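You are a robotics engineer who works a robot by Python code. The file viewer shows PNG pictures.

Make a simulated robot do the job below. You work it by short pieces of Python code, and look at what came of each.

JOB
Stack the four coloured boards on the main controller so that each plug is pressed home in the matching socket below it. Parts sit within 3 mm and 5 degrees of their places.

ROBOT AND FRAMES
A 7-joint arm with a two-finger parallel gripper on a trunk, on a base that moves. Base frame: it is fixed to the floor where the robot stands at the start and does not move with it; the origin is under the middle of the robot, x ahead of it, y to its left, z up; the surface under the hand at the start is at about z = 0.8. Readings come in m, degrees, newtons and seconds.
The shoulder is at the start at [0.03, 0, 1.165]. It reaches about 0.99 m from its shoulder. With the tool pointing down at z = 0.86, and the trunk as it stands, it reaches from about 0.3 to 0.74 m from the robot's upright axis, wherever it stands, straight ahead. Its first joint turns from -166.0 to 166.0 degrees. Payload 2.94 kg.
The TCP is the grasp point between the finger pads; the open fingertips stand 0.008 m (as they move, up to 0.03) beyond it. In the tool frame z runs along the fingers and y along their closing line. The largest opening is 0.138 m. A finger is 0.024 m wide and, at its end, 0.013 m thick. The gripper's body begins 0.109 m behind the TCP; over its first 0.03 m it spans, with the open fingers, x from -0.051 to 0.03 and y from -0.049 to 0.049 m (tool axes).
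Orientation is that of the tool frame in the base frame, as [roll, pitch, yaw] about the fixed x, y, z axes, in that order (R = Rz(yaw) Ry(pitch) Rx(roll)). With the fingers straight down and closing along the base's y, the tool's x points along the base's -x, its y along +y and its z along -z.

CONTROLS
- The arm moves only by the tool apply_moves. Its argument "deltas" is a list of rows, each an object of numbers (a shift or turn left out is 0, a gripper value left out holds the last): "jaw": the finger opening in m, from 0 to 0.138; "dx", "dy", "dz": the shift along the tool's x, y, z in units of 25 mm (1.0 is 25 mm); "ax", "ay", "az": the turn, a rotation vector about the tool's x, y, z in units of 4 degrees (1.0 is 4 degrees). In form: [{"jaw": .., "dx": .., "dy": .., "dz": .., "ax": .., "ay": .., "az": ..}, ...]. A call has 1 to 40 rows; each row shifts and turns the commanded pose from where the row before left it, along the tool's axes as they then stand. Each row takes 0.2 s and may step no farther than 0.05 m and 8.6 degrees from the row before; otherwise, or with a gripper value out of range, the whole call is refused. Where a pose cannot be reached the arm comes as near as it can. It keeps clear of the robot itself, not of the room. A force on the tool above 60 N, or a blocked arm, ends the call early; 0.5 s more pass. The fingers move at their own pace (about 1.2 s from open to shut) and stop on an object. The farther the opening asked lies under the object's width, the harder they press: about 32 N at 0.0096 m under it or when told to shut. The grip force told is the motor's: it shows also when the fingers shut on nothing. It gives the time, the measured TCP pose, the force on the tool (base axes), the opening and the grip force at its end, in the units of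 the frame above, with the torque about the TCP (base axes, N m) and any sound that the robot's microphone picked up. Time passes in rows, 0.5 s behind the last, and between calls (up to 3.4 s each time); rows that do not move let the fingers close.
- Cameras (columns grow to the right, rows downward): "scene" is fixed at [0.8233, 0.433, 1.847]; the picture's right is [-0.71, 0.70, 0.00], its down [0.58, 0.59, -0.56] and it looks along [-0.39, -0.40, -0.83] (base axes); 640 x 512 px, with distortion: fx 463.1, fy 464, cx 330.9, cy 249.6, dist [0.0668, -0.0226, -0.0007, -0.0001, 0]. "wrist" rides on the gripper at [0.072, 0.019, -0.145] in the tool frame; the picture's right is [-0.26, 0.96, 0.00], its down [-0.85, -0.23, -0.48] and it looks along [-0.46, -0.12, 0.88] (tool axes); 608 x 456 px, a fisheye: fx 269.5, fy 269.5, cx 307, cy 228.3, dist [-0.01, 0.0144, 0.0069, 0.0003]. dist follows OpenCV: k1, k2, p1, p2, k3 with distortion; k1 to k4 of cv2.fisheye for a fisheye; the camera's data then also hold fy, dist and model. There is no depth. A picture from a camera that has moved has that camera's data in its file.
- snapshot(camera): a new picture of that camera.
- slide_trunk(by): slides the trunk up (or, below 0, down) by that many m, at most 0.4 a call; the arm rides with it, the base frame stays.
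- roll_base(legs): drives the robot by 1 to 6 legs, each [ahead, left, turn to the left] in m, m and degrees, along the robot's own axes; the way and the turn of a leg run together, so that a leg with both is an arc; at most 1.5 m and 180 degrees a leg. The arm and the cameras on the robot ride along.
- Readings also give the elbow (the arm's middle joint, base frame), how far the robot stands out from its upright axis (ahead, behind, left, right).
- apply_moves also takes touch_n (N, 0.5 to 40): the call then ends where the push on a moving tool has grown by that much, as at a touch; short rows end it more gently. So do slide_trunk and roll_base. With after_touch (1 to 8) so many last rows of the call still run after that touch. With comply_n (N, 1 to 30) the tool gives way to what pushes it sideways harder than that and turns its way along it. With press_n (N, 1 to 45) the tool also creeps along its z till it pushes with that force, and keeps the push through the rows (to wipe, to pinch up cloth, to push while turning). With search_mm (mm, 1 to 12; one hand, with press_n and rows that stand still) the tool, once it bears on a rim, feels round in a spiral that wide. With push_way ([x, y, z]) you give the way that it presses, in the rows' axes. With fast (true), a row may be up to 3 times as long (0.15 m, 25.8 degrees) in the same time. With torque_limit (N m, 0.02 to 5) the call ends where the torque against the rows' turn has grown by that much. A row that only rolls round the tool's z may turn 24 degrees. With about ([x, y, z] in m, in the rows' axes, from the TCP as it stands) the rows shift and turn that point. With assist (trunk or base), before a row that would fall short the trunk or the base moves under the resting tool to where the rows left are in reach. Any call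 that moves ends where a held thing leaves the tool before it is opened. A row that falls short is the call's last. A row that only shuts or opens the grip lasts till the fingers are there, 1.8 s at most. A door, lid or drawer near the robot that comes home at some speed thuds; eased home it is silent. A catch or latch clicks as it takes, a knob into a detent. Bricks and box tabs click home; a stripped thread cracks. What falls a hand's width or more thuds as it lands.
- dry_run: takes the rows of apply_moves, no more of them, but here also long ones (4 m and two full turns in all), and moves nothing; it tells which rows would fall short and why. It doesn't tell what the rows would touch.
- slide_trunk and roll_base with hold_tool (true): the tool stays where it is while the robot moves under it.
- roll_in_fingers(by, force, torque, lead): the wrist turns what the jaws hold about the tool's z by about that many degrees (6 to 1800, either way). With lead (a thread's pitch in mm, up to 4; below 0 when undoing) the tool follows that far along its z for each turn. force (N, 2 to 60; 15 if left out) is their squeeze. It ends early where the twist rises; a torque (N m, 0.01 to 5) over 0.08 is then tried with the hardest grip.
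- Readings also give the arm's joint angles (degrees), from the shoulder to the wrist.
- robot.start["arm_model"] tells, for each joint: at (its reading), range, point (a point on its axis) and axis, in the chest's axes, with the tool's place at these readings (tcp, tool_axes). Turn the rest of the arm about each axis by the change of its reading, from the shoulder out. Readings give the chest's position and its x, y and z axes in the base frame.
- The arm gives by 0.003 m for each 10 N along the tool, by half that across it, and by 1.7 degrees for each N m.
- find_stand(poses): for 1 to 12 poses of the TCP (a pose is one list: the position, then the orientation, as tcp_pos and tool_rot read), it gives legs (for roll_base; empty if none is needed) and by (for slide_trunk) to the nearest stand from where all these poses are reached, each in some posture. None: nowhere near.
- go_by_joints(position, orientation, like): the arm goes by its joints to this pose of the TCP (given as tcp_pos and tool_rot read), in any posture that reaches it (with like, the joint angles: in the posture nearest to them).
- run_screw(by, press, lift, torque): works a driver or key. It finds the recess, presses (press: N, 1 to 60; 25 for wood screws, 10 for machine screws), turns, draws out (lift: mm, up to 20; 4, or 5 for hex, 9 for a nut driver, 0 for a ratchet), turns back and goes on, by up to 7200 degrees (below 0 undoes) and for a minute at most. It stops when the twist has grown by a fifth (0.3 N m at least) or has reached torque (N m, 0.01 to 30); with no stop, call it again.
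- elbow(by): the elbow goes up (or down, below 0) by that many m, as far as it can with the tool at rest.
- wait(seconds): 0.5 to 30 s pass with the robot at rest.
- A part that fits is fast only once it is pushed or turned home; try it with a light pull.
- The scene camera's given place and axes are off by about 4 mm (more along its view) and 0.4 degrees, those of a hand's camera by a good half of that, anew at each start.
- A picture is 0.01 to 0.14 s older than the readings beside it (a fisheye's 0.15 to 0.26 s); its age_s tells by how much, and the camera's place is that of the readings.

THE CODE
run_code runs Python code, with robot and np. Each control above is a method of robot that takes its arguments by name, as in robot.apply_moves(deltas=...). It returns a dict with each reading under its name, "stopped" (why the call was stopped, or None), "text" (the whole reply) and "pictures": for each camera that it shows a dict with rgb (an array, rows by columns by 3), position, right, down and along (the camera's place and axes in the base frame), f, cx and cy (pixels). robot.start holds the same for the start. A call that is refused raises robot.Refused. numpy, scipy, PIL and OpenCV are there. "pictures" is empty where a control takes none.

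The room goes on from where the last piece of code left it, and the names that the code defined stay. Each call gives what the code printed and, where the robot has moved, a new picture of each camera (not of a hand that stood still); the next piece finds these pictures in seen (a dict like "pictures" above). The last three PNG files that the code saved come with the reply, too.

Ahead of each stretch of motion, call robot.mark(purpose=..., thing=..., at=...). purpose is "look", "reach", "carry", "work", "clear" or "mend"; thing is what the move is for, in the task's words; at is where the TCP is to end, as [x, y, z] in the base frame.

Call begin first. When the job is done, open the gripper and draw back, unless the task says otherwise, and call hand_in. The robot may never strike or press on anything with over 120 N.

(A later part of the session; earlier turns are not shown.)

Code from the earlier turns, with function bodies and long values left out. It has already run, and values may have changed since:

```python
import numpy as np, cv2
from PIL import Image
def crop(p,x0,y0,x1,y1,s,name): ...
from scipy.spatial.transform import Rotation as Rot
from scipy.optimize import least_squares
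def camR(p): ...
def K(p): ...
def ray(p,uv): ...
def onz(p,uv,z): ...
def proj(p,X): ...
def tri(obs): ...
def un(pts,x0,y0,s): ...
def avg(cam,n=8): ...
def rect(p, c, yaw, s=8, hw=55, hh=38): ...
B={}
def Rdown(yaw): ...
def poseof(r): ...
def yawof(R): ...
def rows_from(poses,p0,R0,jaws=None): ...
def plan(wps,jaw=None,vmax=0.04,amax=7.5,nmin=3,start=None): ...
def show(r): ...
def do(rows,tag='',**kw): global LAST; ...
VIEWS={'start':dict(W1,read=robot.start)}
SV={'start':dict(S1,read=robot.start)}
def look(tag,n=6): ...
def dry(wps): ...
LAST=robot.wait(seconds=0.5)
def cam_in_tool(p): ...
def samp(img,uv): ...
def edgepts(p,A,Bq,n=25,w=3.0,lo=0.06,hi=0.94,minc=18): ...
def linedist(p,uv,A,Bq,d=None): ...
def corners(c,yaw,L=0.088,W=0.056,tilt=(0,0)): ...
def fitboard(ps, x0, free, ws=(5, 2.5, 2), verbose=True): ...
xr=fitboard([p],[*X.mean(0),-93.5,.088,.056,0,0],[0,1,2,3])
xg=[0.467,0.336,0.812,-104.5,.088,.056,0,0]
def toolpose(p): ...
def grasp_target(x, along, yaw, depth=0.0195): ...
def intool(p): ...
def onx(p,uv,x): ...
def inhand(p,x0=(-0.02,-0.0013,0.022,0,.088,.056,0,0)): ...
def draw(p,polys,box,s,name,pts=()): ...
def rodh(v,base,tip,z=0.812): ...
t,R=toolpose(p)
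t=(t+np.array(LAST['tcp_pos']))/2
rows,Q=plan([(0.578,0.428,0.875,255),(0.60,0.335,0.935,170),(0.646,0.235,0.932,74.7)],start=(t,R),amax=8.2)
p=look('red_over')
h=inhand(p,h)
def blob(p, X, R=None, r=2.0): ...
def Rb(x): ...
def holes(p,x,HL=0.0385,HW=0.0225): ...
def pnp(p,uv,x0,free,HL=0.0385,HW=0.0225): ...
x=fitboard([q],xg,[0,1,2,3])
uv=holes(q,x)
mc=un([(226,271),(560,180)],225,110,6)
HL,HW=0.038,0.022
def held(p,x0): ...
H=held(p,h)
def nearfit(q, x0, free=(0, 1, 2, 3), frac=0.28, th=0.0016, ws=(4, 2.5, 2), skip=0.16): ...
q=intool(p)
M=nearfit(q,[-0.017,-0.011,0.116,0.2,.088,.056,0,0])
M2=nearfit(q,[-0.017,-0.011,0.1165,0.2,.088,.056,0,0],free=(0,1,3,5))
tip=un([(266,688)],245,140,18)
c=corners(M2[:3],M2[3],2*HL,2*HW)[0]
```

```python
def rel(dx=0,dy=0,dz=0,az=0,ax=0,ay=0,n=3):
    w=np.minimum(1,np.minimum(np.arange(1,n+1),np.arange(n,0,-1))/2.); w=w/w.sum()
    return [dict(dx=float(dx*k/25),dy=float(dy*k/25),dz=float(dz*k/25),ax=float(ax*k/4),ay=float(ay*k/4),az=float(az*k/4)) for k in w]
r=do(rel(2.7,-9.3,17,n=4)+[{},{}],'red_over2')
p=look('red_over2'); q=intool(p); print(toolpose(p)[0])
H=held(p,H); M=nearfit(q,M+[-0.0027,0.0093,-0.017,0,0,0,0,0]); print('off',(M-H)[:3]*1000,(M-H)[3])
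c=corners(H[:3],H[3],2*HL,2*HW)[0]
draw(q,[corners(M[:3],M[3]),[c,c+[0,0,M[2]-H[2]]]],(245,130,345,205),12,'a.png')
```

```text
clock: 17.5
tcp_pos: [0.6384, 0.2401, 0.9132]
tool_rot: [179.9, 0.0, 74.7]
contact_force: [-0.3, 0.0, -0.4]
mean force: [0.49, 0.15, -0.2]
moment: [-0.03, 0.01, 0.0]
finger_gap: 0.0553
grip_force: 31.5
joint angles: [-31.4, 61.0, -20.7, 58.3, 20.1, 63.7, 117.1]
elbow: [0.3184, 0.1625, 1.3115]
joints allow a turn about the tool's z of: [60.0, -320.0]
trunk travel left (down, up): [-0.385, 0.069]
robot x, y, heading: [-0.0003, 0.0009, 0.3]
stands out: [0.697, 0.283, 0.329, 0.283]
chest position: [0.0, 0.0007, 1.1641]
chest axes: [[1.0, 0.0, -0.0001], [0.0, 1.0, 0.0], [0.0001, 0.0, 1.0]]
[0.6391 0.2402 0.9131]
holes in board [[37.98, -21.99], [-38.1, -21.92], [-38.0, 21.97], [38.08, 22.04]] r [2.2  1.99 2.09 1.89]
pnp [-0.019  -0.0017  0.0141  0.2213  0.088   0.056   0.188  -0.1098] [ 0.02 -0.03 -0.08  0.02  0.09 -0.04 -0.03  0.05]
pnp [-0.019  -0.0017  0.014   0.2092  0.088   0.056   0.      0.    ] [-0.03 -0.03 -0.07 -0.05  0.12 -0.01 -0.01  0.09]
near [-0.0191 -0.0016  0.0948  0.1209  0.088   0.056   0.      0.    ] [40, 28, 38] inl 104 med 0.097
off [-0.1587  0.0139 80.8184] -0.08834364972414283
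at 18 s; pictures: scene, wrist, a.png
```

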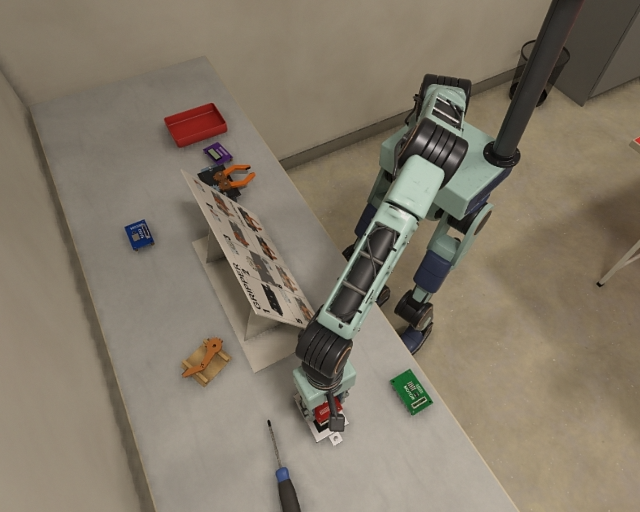

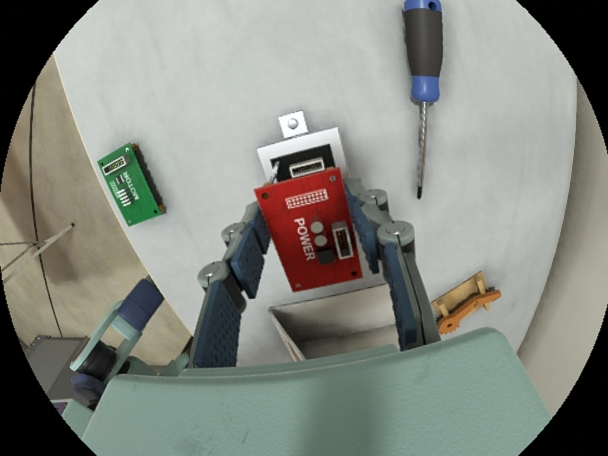

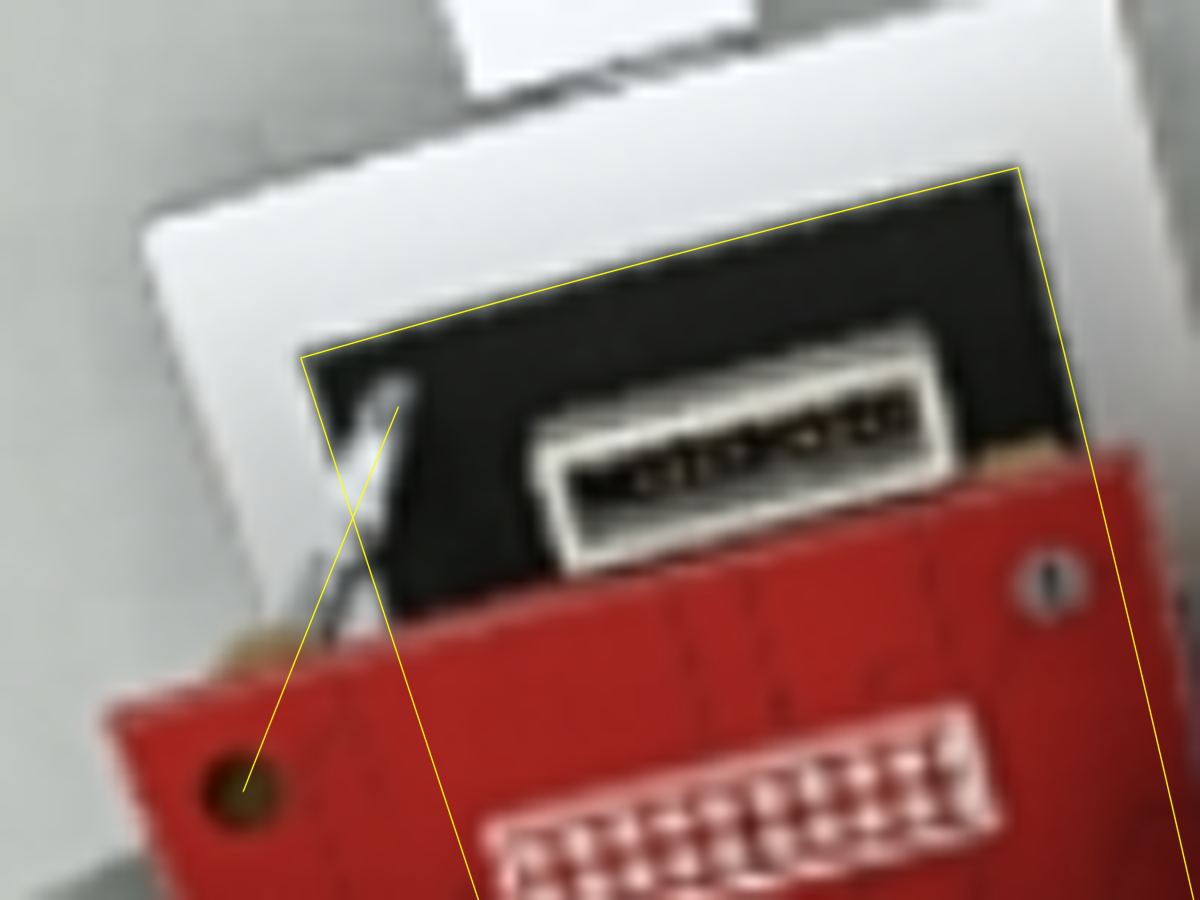

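```python
r=do([dict(dz=0.12)]*4+[dict(dz=0.2)]*9+[dict(dz=0.1)]*4,'red_down',touch_n=5)
p=look('red_down'); q=intool(p); print(toolpose(p)[0])
H1=held(p,H)
crop(p,225,110,395,310,6,'a.png')
```

```text
clock: 21.2
tcp_pos: [0.6385, 0.2409, 0.8512]
tool_rot: [179.9, -0.2, 74.6]
contact_force: [2.2, 1.7, 3.9]
moment: [0.08, 0.02, -0.07]
finger_gap: 0.0553
grip_force: 31.2
joint angles: [-30.7, 66.6, -19.5, 57.9, 21.2, 58.3, 116.7]
elbow: [0.3285, 0.1668, 1.2777]
joints allow a turn about the tool's z of: [70.0, -320.0]
trunk travel left (down, up): [-0.385, 0.069]
robot x, y, heading: [-0.0003, 0.0009, 0.3]
stands out: [0.698, 0.283, 0.329, 0.283]
chest position: [-0.0003, 0.0007, 1.1642]
chest axes: [[1.0, 0.0001, 0.0002], [-0.0001, 1.0, 0.0], [-0.0002, 0.0, 1.0]]
[0.6388 0.2391 0.8512]
holes in board [[37.73, -22.01], [-38.05, -21.94], [-38.32, 22.63], [38.02, 22.04]] r [2.75 1.99 2.66 1.87]
pnp [-0.0188 -0.0014  0.0134 -0.0334  0.088   0.056  -0.3816  0.1987] [-0.17 -0.16  0.38  0.08 -0.3   0.    0.1   0.08]
pnp [-0.0189 -0.0014  0.0136 -0.0065  0.088   0.056   0.      0.    ] [-0.07 -0.14  0.36  0.22 -0.37 -0.06  0.07  0.  ]
at 21 s; pictures: scene, wrist, a.png
```

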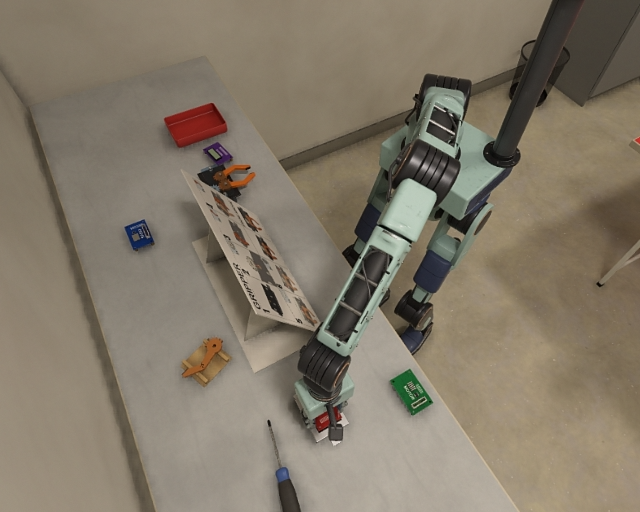

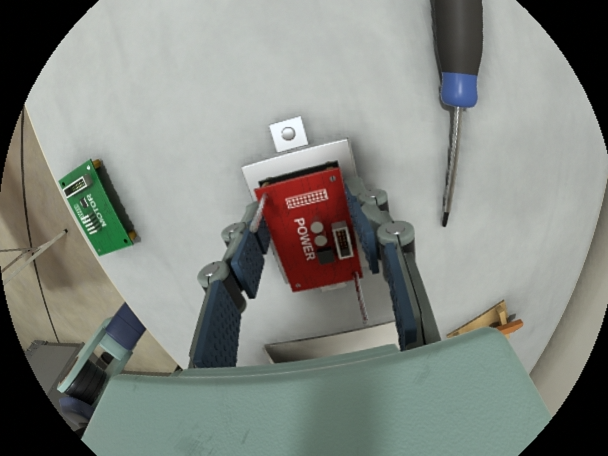

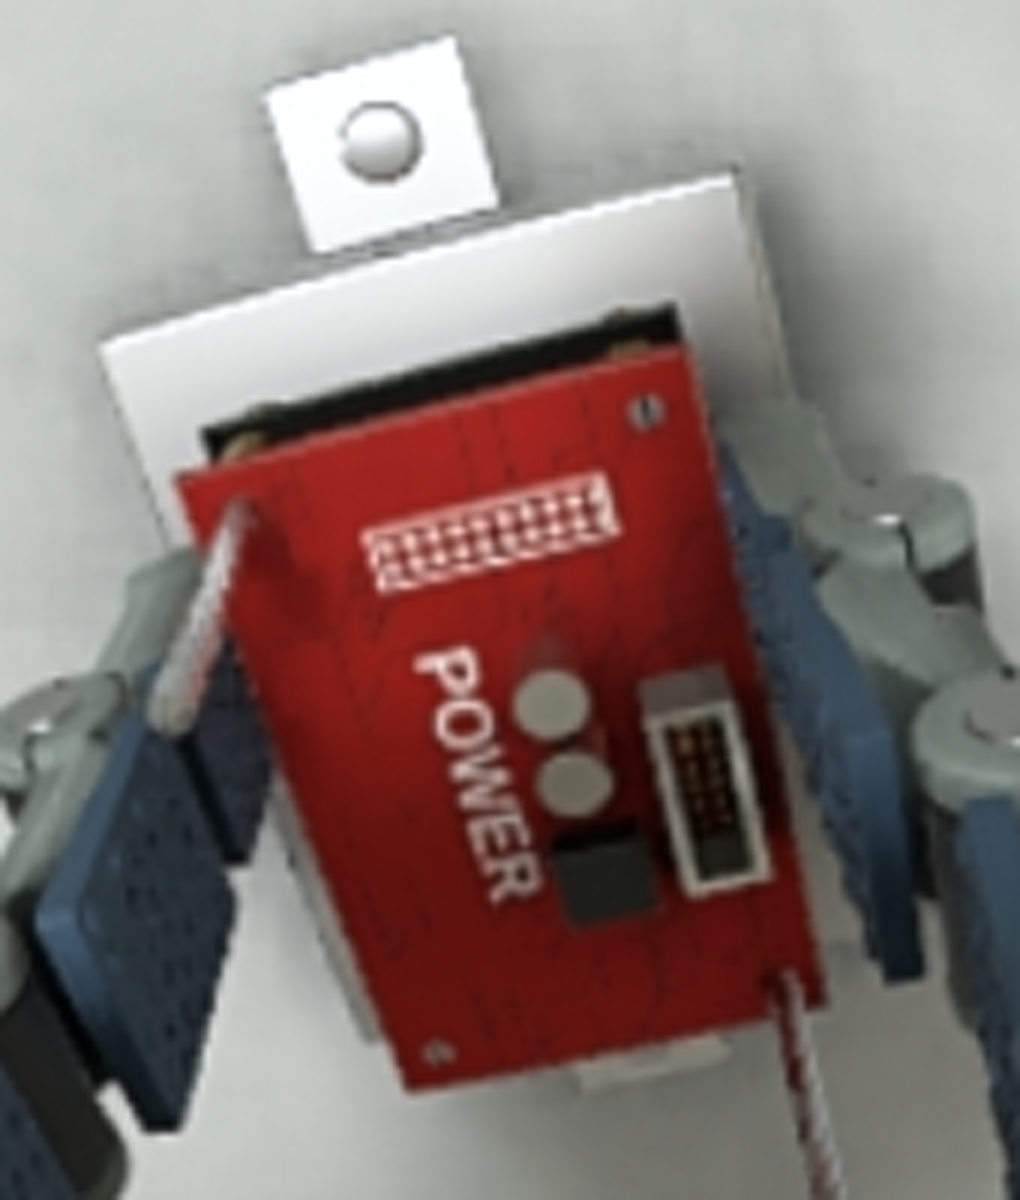

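```python
print(r['stopped'],[k for k in r])
def show(r):
    print('stopped:',r['stopped']); print('\n'.join(l for l in r['text'].split('\n') if not l.startswith(('chest','stands','trunk travel'))))
robot.mark(purpose='work',thing='red board',at=[0.6385,0.2405,0.845])
r=do([{}]*8,'red_press',press_n=25)
p=look('red_press'); q=intool(p); print(toolpose(p)[0]); inhand(p,h)
crop(p,225,110,395,310,6,'a.png'); crop(SV['red_press'],280,370,370,460,10,'b.png')
```

```text
None ['stopped', 'text', 'clock', 'tcp_pos', 'tool_rot', 'contact_force', 'moment', 'finger_gap', 'grip_force', 'joint angles', 'elbow', "joints allow a turn about the tool's z of", 'trunk travel left (down, up)', 'robot x, y, heading', 'stands out', 'chest position', 'chest axes', 'pictures']
stopped: None
clock: 23.0
tcp_pos: [0.6381, 0.2393, 0.8492]
tool_rot: [179.5, -0.6, 74.6]
contact_force: [-2.2, 1.8, 24.5]
mean force: [-1.09, 1.71, 20.2]
moment: [-0.01, 0.16, -0.09]
finger_gap: 0.0553
grip_force: 31.9
joint angles: [-30.6, 67.0, -19.4, 57.7, 21.3, 57.9, 116.6]
elbow: [0.3315, 0.1631, 1.276]
joints allow a turn about the tool's z of: [60.0, -320.0]
robot x, y, heading: [-0.0003, 0.0009, 0.3]
heard: snap
[0.6399 0.2407 0.8493]
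fit [-0.0171 -0.0019  0.0171  0.2198  0.088   0.056   0.7285 -8.1037] n 94 inl 77 med 0.154
at 23 s; pictures: scene, wrist, a.png, b.png
```

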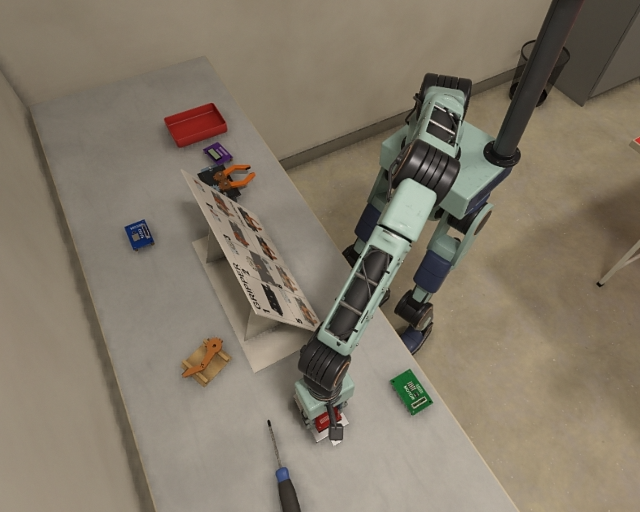

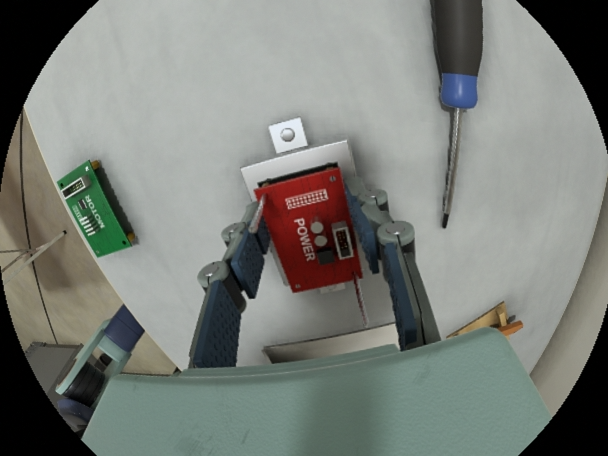

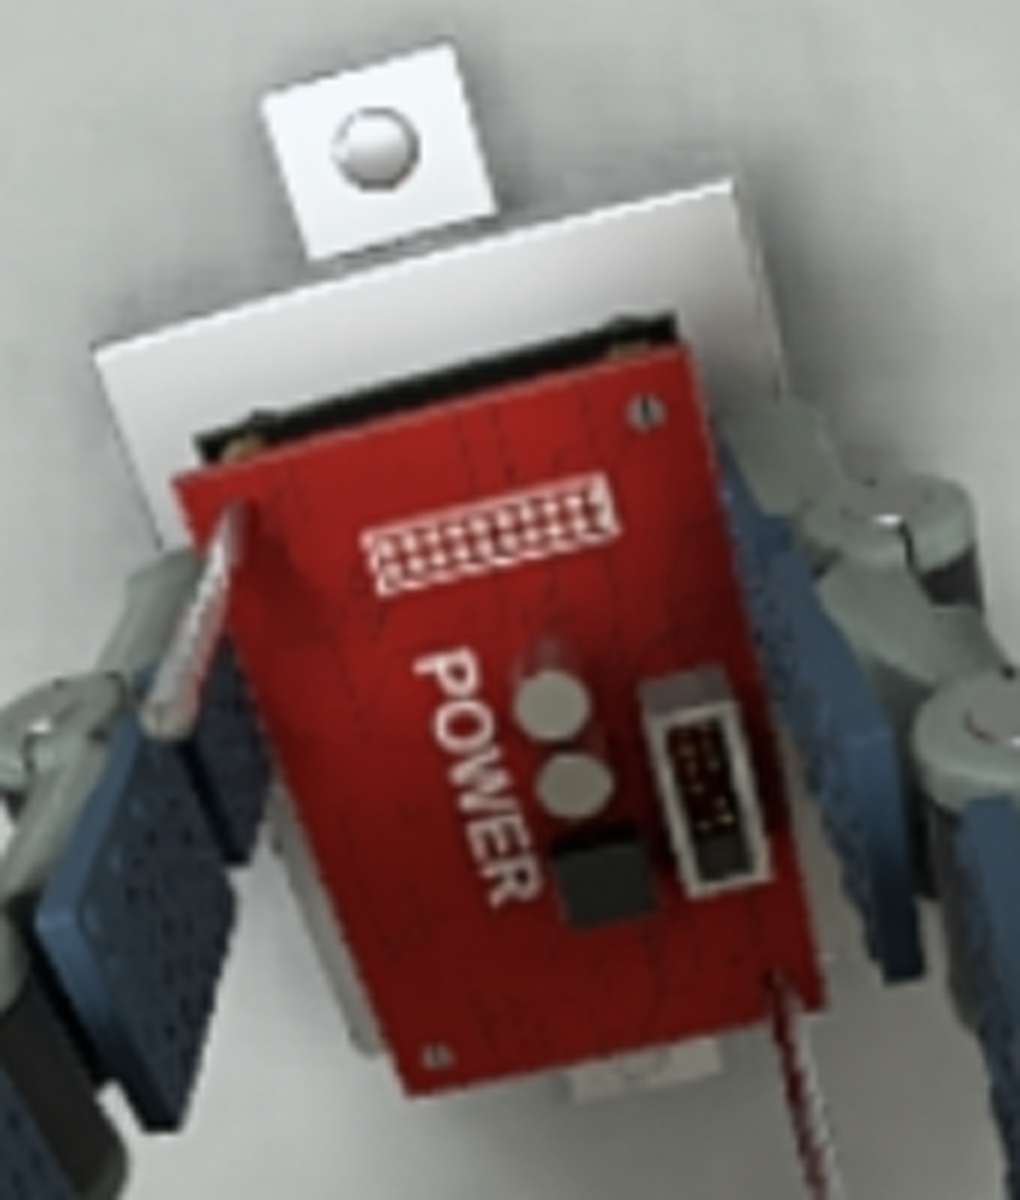

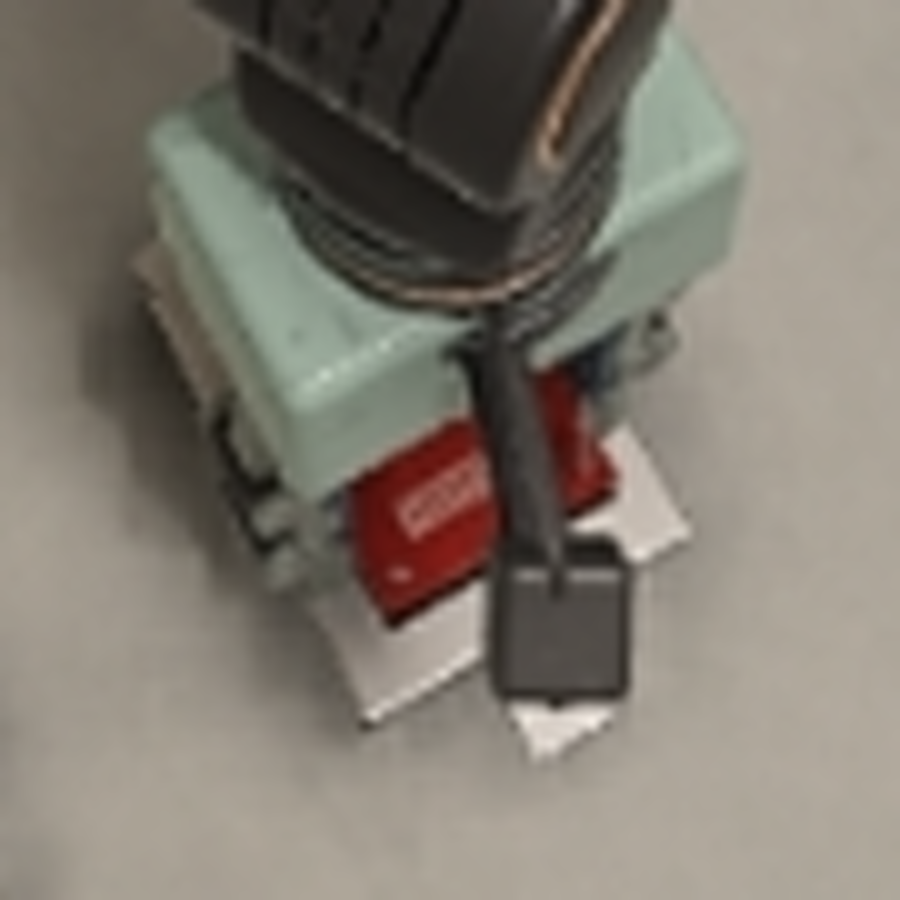

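```python
r=do([{}]*7,'red_pull',press_n=4,push_way=[0,0,-1])
p=look('red_pull'); print(toolpose(p)[0])
def strip(keys,box=(240,145,360,215),s=9,name='a.png'):
    x0,y0,x1,y1=box
    Image.fromarray(np.vstack([cv2.resize(np.ascontiguousarray(VIEWS[k]['rgb'][y0:y1,x0:x1]),None,fx=s,fy=s,interpolation=cv2.INTER_CUBIC) for k in keys])).save(name)
strip(['red_down','red_press','red_pull'],(240,150,360,200))
```

```text
stopped: None
clock: 24.6
tcp_pos: [0.6381, 0.2393, 0.8492]
tool_rot: [179.6, -0.5, 74.6]
contact_force: [3.8, 3.7, -3.6]
mean force: [2.7, 2.9, 0.2]
moment: [0.13, -0.24, -0.01]
finger_gap: 0.0553
grip_force: 31.5
joint angles: [-30.8, 66.3, -19.4, 58.7, 21.2, 57.5, 116.5]
elbow: [0.3302, 0.1673, 1.2788]
joints allow a turn about the tool's z of: [60.0, -320.0]
robot x, y, heading: [-0.0003, 0.0009, 0.3]
[0.6399 0.2408 0.8493]
at 25 s; pictures: scene, wrist, a.png
```

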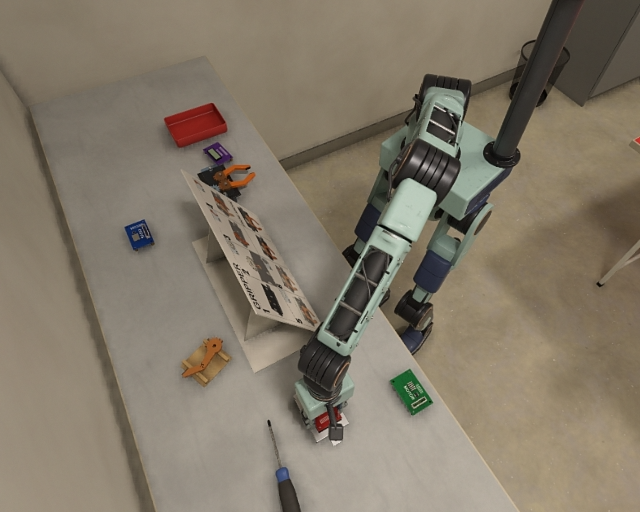

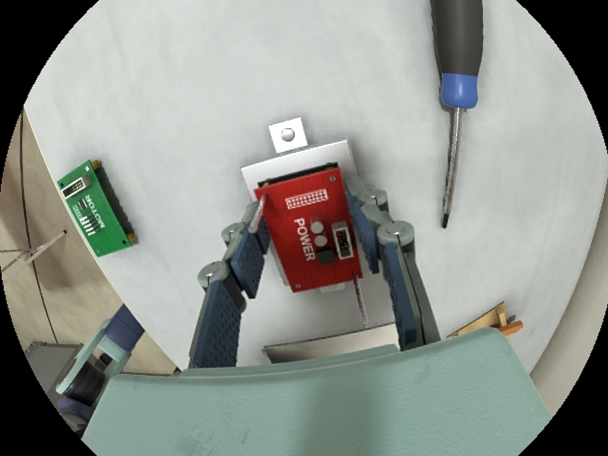

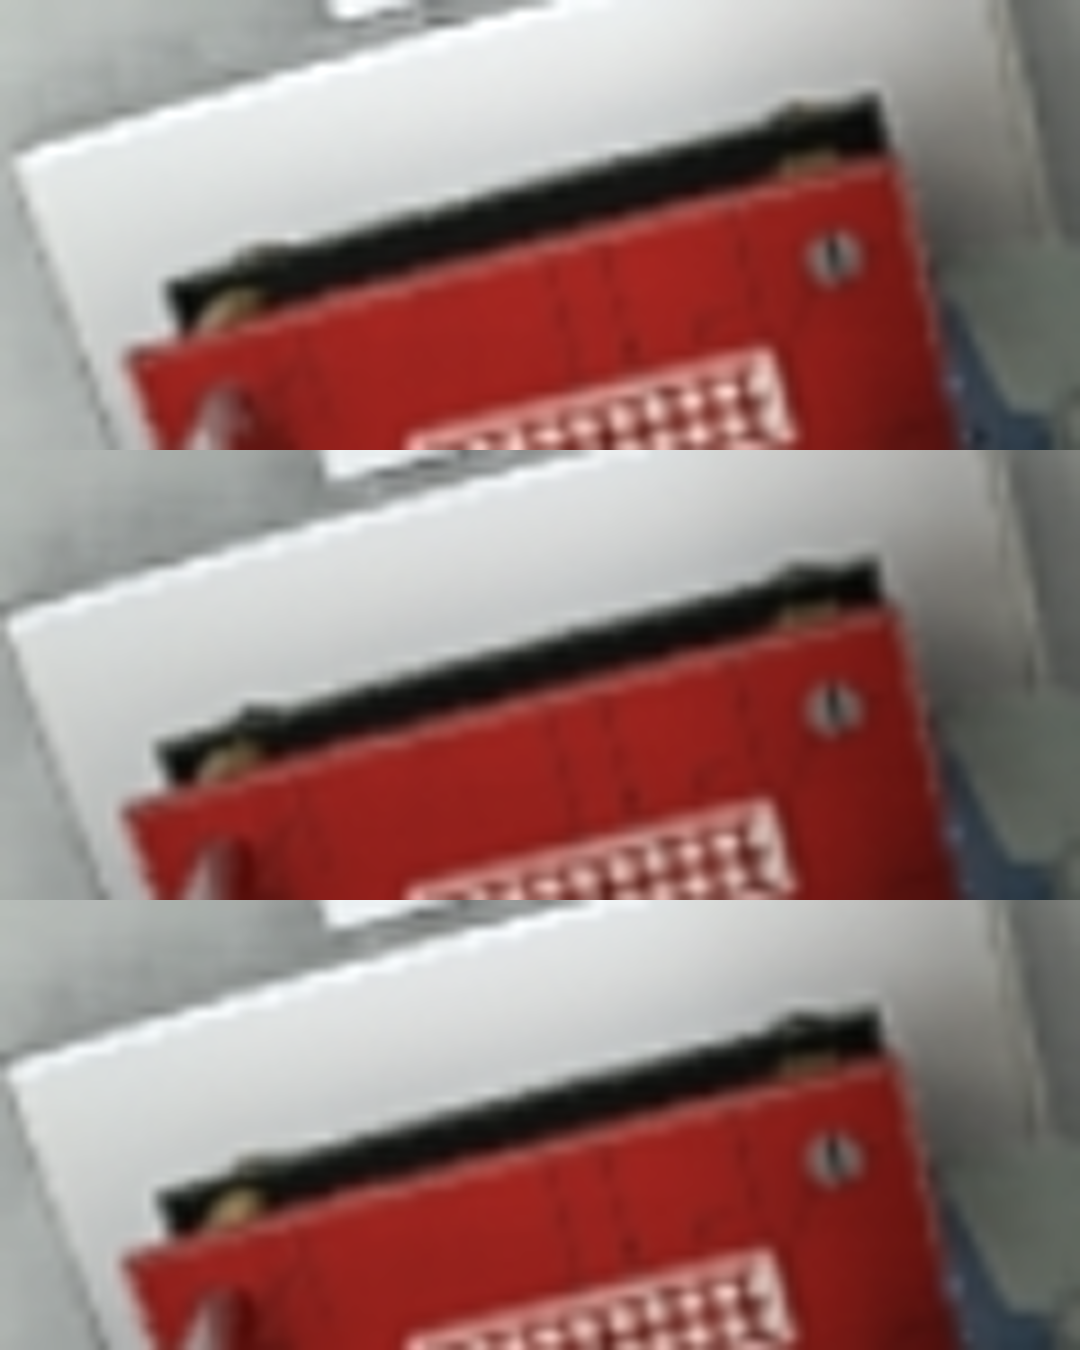

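```python
def here(p):
    t,R=toolpose(p); t2,R2=poseof(p['read']); return (t+t2)/2,Rot.concatenate([R,R2]).mean()
def grasp_target(x,along,yaw,depth=0.015):
    return x[:3]+Rdown(yaw).apply([along-0.002,0.0017,-depth])
t,R=here(p); R=Rdown(74.65)
tg=grasp_target(np.array([0.4657,0.336,0.8156]),0.003,255)
rows,Q=plan([(t[0],t[1],0.89,74.65),(t[0],t[1],0.915,74.65),(0.575,0.285,0.94,140),(tg[0],tg[1],0.865,255)],start=(t,R),amax=8.2)
print(Q); print(robot.dry_run(deltas=rows)['text'])
robot.mark(purpose='clear',thing='red board',at=[t[0],t[1],0.915])
do([dict(jaw=0.072)],'red_open')
robot.mark(purpose='reach',thing='green board',at=list(map(float,tg)))
r=do(rows+[{}],'green_pre')
p=look('green_pre'); print(toolpose(p)[0])
crop(p,0,0,608,456,2,'a.png')
```

```text
[[  0.639    0.2401   0.8624  74.65  ]
 [  0.639    0.2401   0.8887  74.65  ]
 [  0.6367   0.2419   0.9227  77.0548]
 [  0.6287   0.2479   0.9297  85.1432]
 [  0.6208   0.2538   0.9333  93.2315]
 [  0.6128   0.2596   0.9357 101.3202]
 [  0.6049   0.2653   0.9374 109.4086]
 [  0.597    0.2709   0.9386 117.4971]
 [  0.5891   0.2762   0.9394 125.5855]
 [  0.5812   0.2813   0.9399 133.6742]
 [  0.5733   0.286    0.94   141.7623]
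 [  0.5654   0.2903   0.9395 149.8507]
 [  0.5575   0.2946   0.9382 157.9391]
 [  0.5497   0.2988   0.9362 166.0275]
 [  0.5418   0.3029   0.9335 174.1159]
 [  0.534    0.3069   0.93   182.2043]
 [  0.5262   0.3108   0.9258 190.2927]
 [  0.5183   0.3145   0.9208 198.3811]
 [  0.5105   0.318    0.9151 206.4695]
 [  0.5027   0.3214   0.9086 214.558 ]
 [  0.4949   0.3246   0.9014 222.6464]
 [  0.4871   0.3277   0.8934 230.7348]
 [  0.4793   0.3305   0.8847 238.8232]
 [  0.4716   0.3331   0.8752 246.9116]
 [  0.4664   0.3347   0.8685 252.3039]
 [  0.4638   0.3355   0.865  255.    ]]
every row is in reach
stopped: None
clock: 25.6
tcp_pos: [0.6382, 0.2392, 0.8499]
tool_rot: [179.6, -0.5, 74.6]
contact_force: [-0.6, 0.9, -0.8]
mean force: [0.14, 0.73, -0.73]
moment: [0.04, 0.02, -0.01]
finger_gap: 0.072
grip_force: 0.1
joint angles: [-30.8, 66.3, -19.4, 58.7, 21.2, 57.5, 116.5]
elbow: [0.3305, 0.1647, 1.278]
joints allow a turn about the tool's z of: [60.0, -320.0]
robot x, y, heading: [-0.0003, 0.0009, 0.3]
stopped: None
clock: 31.1
tcp_pos: [0.4607, 0.3353, 0.8682]
tool_rot: [-180.0, 0.1, -105.1]
contact_force: [-0.5, 0.6, 1.1]
moment: [0.05, -0.03, -0.01]
finger_gap: 0.072
grip_force: 0.1
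joint angles: [-25.5, 49.2, 17.6, 91.1, -19.7, 42.6, -23.0]
elbow: [0.2895, 0.1372, 1.375]
joints allow a turn about the tool's z of: [250.0, -180.0]
robot x, y, heading: [-0.0003, 0.0009, 0.3]
[0.4608 0.3359 0.8692]
at 31 s; pictures: scene, wrist, a.png
```

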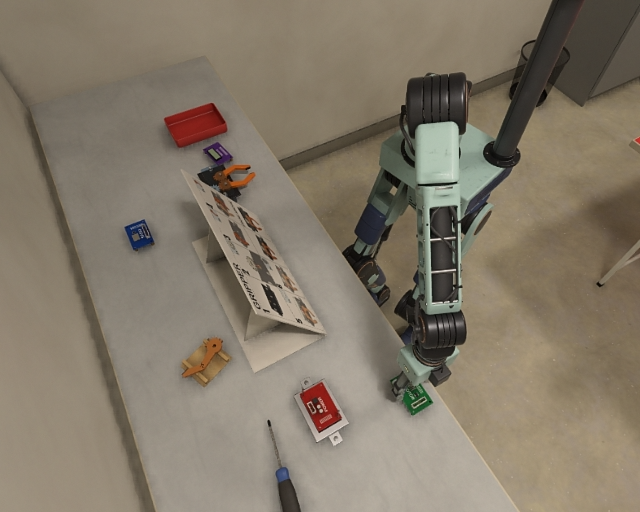

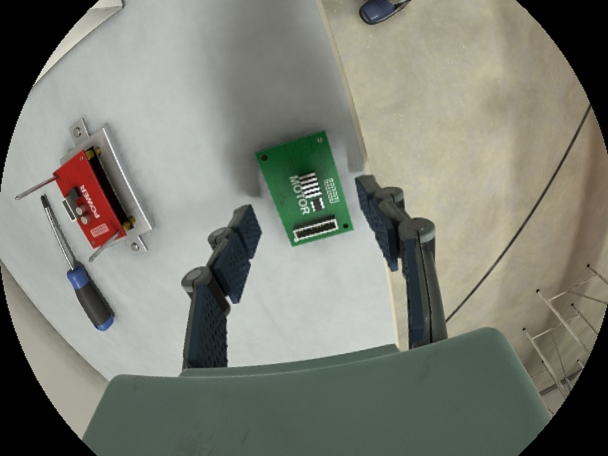

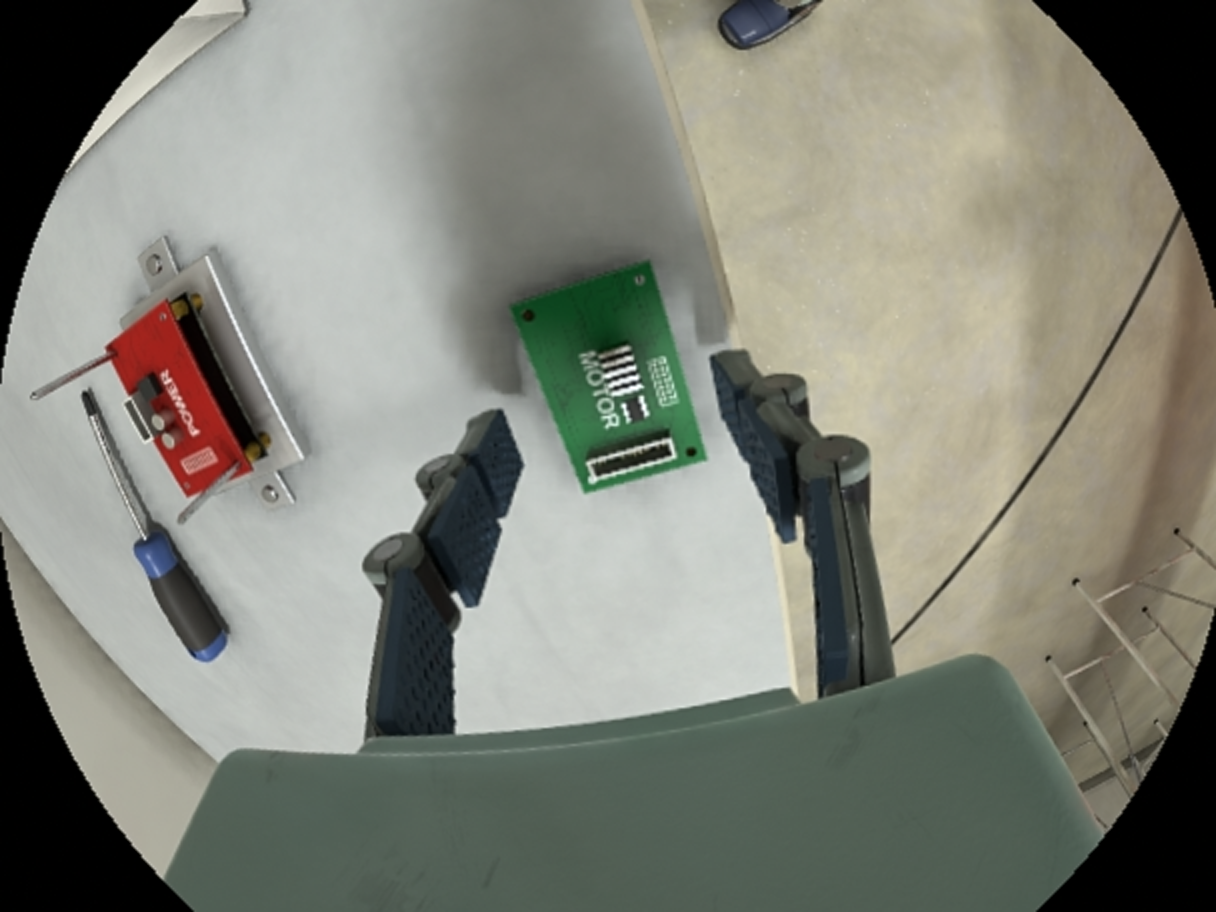

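```python
def to_tool(p,x):
    t,R=toolpose(p); c=R.inv().apply(np.array(x[:3])-t); y=(yawof(R)-x[3]+90)%180-90
    return np.array([*c,y,.088,.056,0,0])
G=fitboard([intool(p)],to_tool(p,[0.4657,0.336,0.815,255]),[0,1,2,3]); G=held(p,G)
crop(p,10,110,165,270,8,'a.png')
```

```text
fit [-0.0027 -0.0018  0.058  -2.4524  0.088   0.056   0.      0.    ] n 89 inl 81 med 0.11
holes in board [[38.76, -22.6], [-38.11, -21.99], [-38.0, 22.33], [38.75, 22.28]] r [2.21 2.12 2.13 2.01]
pnp [-0.0013 -0.0015  0.0548 -2.5848  0.088   0.056  -0.1566  0.9025] [ 0.07  0.06 -0.16 -0.02  0.13 -0.02 -0.04 -0.02]
pnp [-0.0015 -0.0016  0.0556 -2.6458  0.088   0.056   0.      0.    ] [ 0.28 -0.03 -0.13  0.11  0.08  0.02 -0.23 -0.08]
at 31 s; pictures: a.png
```

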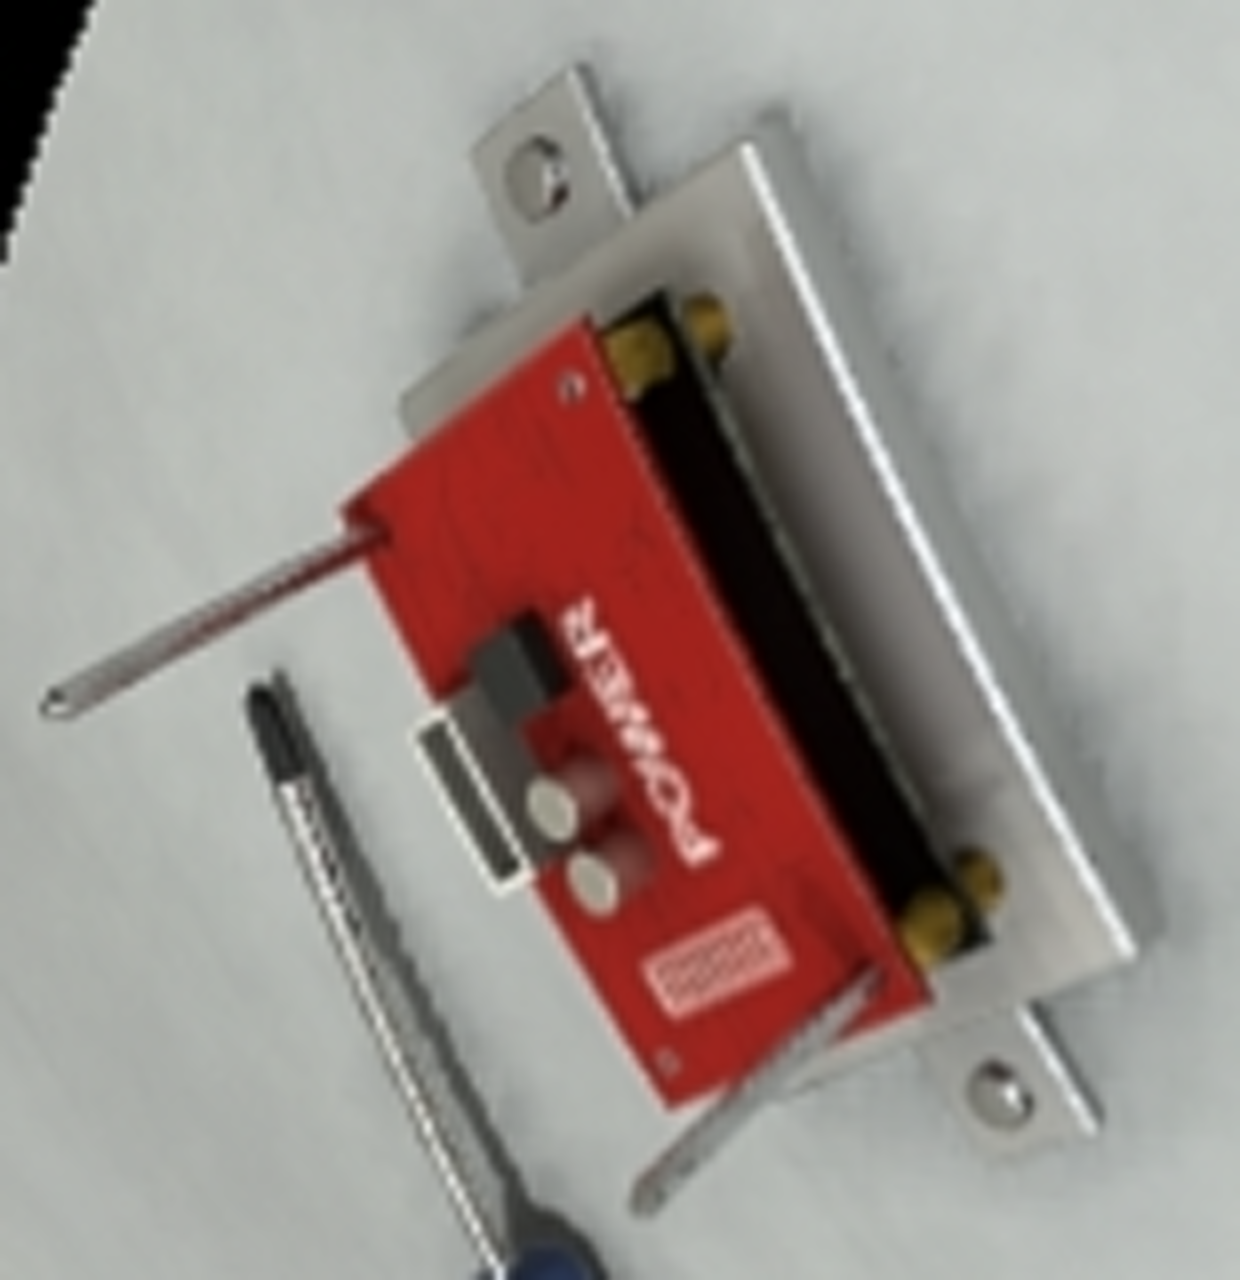

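```python
p=look('green_pre2'); print(toolpose(p)[0],yawof(toolpose(p)[1]),p['age_s'])
G=fitboard([intool(p)],to_tool(p,[0.4657,0.336,0.815,255]),[0,1,2,3]); G=held(p,G)
crop(p,10,110,165,270,8,'a.png')
```

```text
[0.4608 0.3359 0.8692] 254.93150882209372 0.235
fit [-0.0027 -0.0018  0.058  -2.4753  0.088   0.056   0.      0.    ] n 90 inl 82 med 0.15
holes in board [[38.81, -22.58], [-38.1, -22.02], [-37.99, 22.33], [38.79, 22.31]] r [2.21 2.12 2.12 2.  ]
pnp [-0.0013 -0.0015  0.0548 -2.5774  0.088   0.056  -0.1085  0.8691] [ 0.06  0.06 -0.15 -0.02  0.12 -0.02 -0.04 -0.02]
pnp [-0.0015 -0.0016  0.0556 -2.6396  0.088   0.056   0.      0.    ] [ 0.26 -0.04 -0.12  0.1   0.08  0.02 -0.22 -0.07]
at 31 s; pictures: a.png
```

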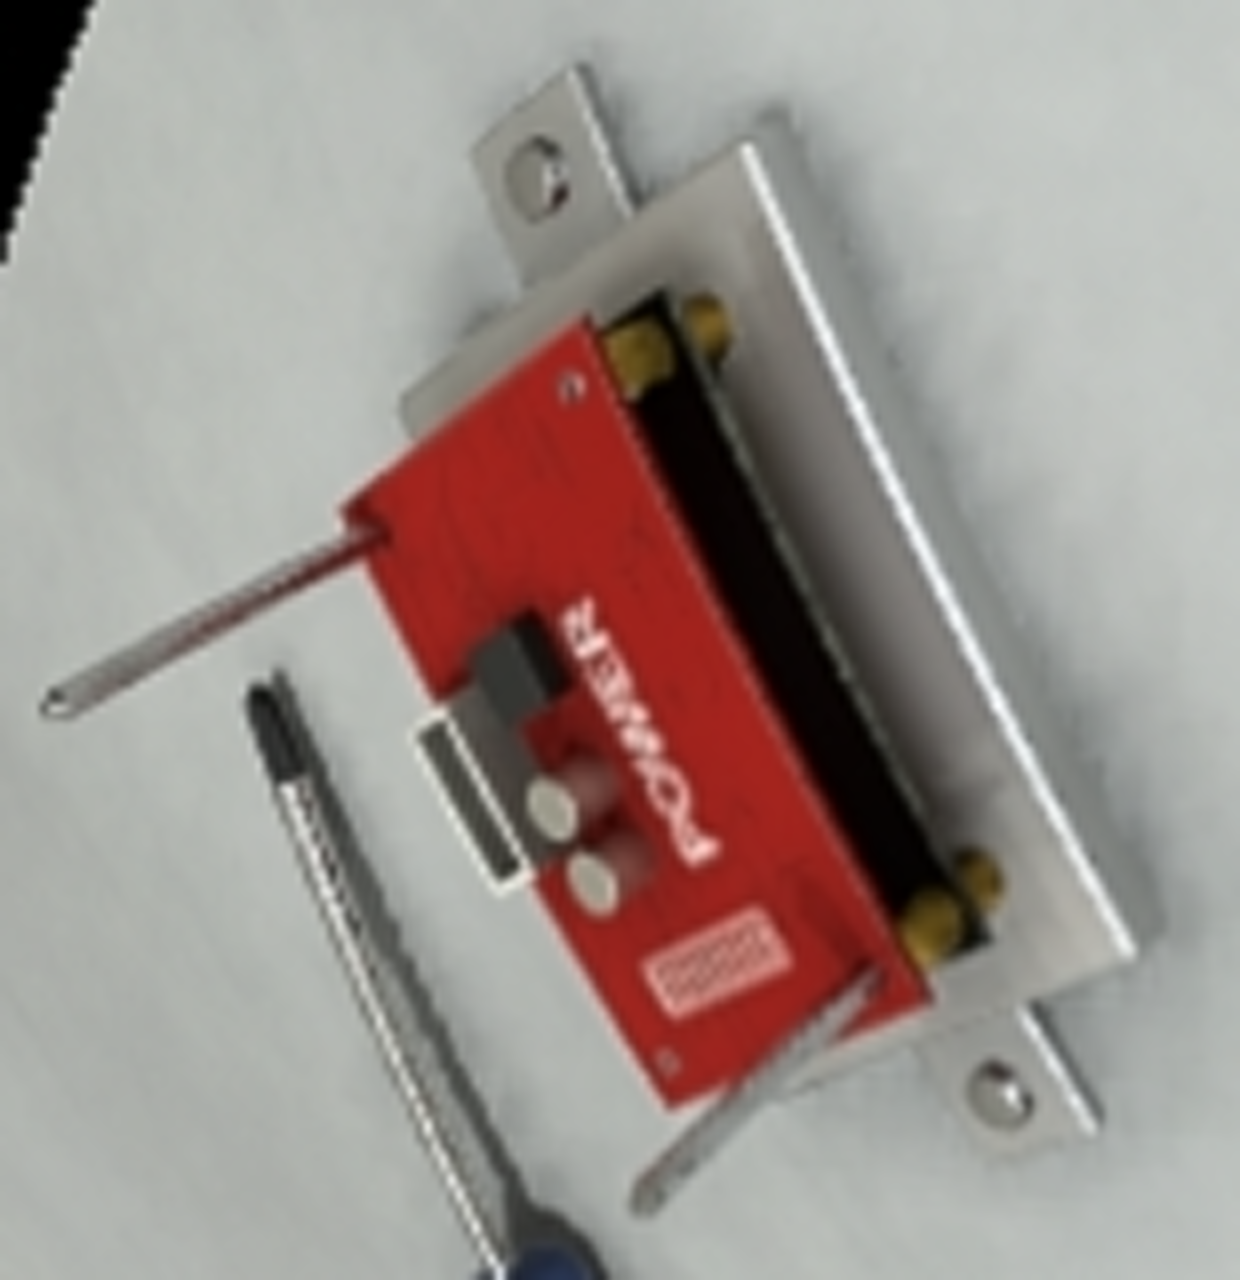

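```python
q=intool(p)
rc=un([(586,319),(931,999),(668,1108),(339,515)],10,110,8)
X=onz(q,rc,0.037); print(X,np.linalg.norm(X-np.roll(X,-1,0),axis=1))
xs_=pnp(q,rc,[*X.mean(0),-2.5,.088,.056,0,0],[0,1,2,3],0.044,0.028)
def hgt(v,b,uv,sgn=-1):
    hs=np.linspace(-0.08,0.1,1801); e=np.linalg.norm(proj(v,b+sgn*np.c_[0*hs,0*hs,hs])-uv,axis=1); return round(hs[e.argmin()]*1000,1),round(e.min(),2)
c=corners(xs_[:3],xs_[3]); ch=corners(xs_[:3],xs_[3],2*HL,2*HW)
print('main corners',hgt(q,c[0],un([(663,291)],10,110,8)[0]),hgt(q,c[1],un([(990,940)],10,110,8)[0]))
print('rod tips',hgt(q,ch[3],un([(38,711)],10,110,8)[0]),hgt(q,ch[1],un([(637,1213)],10,110,8)[0]))
t,R=toolpose(p); print('green world',t+R.apply(G[:3]))
```

```text
[[ 0.1025 -0.1738  0.037 ]
 [ 0.0147 -0.1704  0.037 ]
 [ 0.0127 -0.2277  0.037 ]
 [ 0.1005 -0.2318  0.037 ]] [0.0879 0.0573 0.0879 0.0581]
pnp [ 0.0519 -0.2897  0.1095  1.253   0.088   0.056   0.      0.    ] [-21.2   30.8  -36.79   1.28  19.48 -20.76  32.17  -7.46]
main corners (np.float64(-80.0), np.float64(17.5)) (np.float64(-80.0), np.float64(21.5))
rod tips (np.float64(100.0), np.float64(10.84)) (np.float64(34.7), np.float64(22.64))
green world [0.4626 0.3371 0.8136]
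at 31 s; pictures: none, as the robot has not moved
```

```python
xs_=pnp(q,rc[::-1],[*X.mean(0),-2.5,.088,.056,0,0],[0,1,2,3],0.044,0.028)
c=corners(xs_[:3],xs_[3]); ch=corners(xs_[:3],xs_[3],2*HL,2*HW)
print('main corners',hgt(q,c[3],un([(663,291)],10,110,8)[0]),hgt(q,c[2],un([(990,940)],10,110,8)[0]))
print('rod tips',hgt(q,ch[0],un([(38,711)],10,110,8)[0]),hgt(q,ch[2],un([(637,1213)],10,110,8)[0]))
print('green seen from the stack',Rot.from_euler('z',-xs_[3],degrees=True).apply(G[:3]-xs_[:3]))
print('scene, start',Rot.from_euler('z',105.3,degrees=True).apply(B['g'][0]-B['m'][0]))
```

```text
pnp [ 0.0576 -0.2     0.0364 -2.2389  0.088   0.056   0.      0.    ] [ 0.56 -0.48  0.44  0.16 -0.33  0.25 -0.52  0.02]
main corners (np.float64(-13.9), np.float64(0.31)) (np.float64(-14.7), np.float64(0.16))
rod tips (np.float64(54.5), np.float64(0.82)) (np.float64(48.4), np.float64(1.54))
green seen from the stack [-0.0668  0.196   0.0192]
scene, start [-0.0675 -0.1919  0.    ]
at 31 s; pictures: none, as the robot has not moved
```

```python
t,R=here(p); print(t,tg)
d=Rdown(255).inv().apply(tg-t)*1000; print(d)
r=do(rel(d[0]*0.6,d[1]*0.6,d[2]+0.5,n=4)+[{},dict(jaw=0.044),{}],'green_grip')
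p=look('green_grip'); print(toolpose(p)[0])
G=fitboard([intool(p)],[-0.001,-0.0017,0.015,0,.088,.056,0,0],[0,1,2,3]); H=held(p,G)
crop(p,215,120,395,300,6,'a.png'); crop(VIEWS['red_press'],235,180,385,335,7,'b.png')
```

```text
[0.4607 0.3356 0.8687] [0.4638 0.3355 0.8306]
[-0.6555 -2.9894 38.0988]
stopped: None
clock: 33.1
tcp_pos: [0.4644, 0.3364, 0.8296]
tool_rot: [179.8, 0.0, -105.4]
contact_force: [-0.4, 0.1, 1.3]
mean force: [-0.01, 0.24, 0.2]
moment: [-0.03, 0.03, -0.03]
finger_gap: 0.0554
grip_force: 31.5
joint angles: [-26.4, 53.9, 16.3, 89.4, -20.6, 39.7, -22.4]
elbow: [0.3034, 0.1489, 1.3492]
joints allow a turn about the tool's z of: [250.0, -180.0]
robot x, y, heading: [-0.0003, 0.0009, 0.3]
[0.4644 0.3372 0.8297]
fit [-0.0014 -0.0021  0.0163 -0.5001  0.088   0.056   0.      0.    ] n 90 inl 72 med 0.192
holes in board [[38.91, -22.1], [-38.0, -21.96], [-38.12, 22.37], [38.78, 22.6]] r [2.29 1.93 2.15 1.91]
pnp [-0.     -0.0016  0.0141 -0.4234  0.088   0.056  -0.1912  0.3156] [ 0.05  0.04 -0.16 -0.02  0.13 -0.03 -0.03  0.  ]
pnp [-0.0001 -0.0016  0.0143 -0.433   0.088   0.056   0.      0.    ] [ 0.17  0.01 -0.15  0.09  0.1  -0.04 -0.12 -0.04]
at 33 s; pictures: scene, wrist, a.png, b.png
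```

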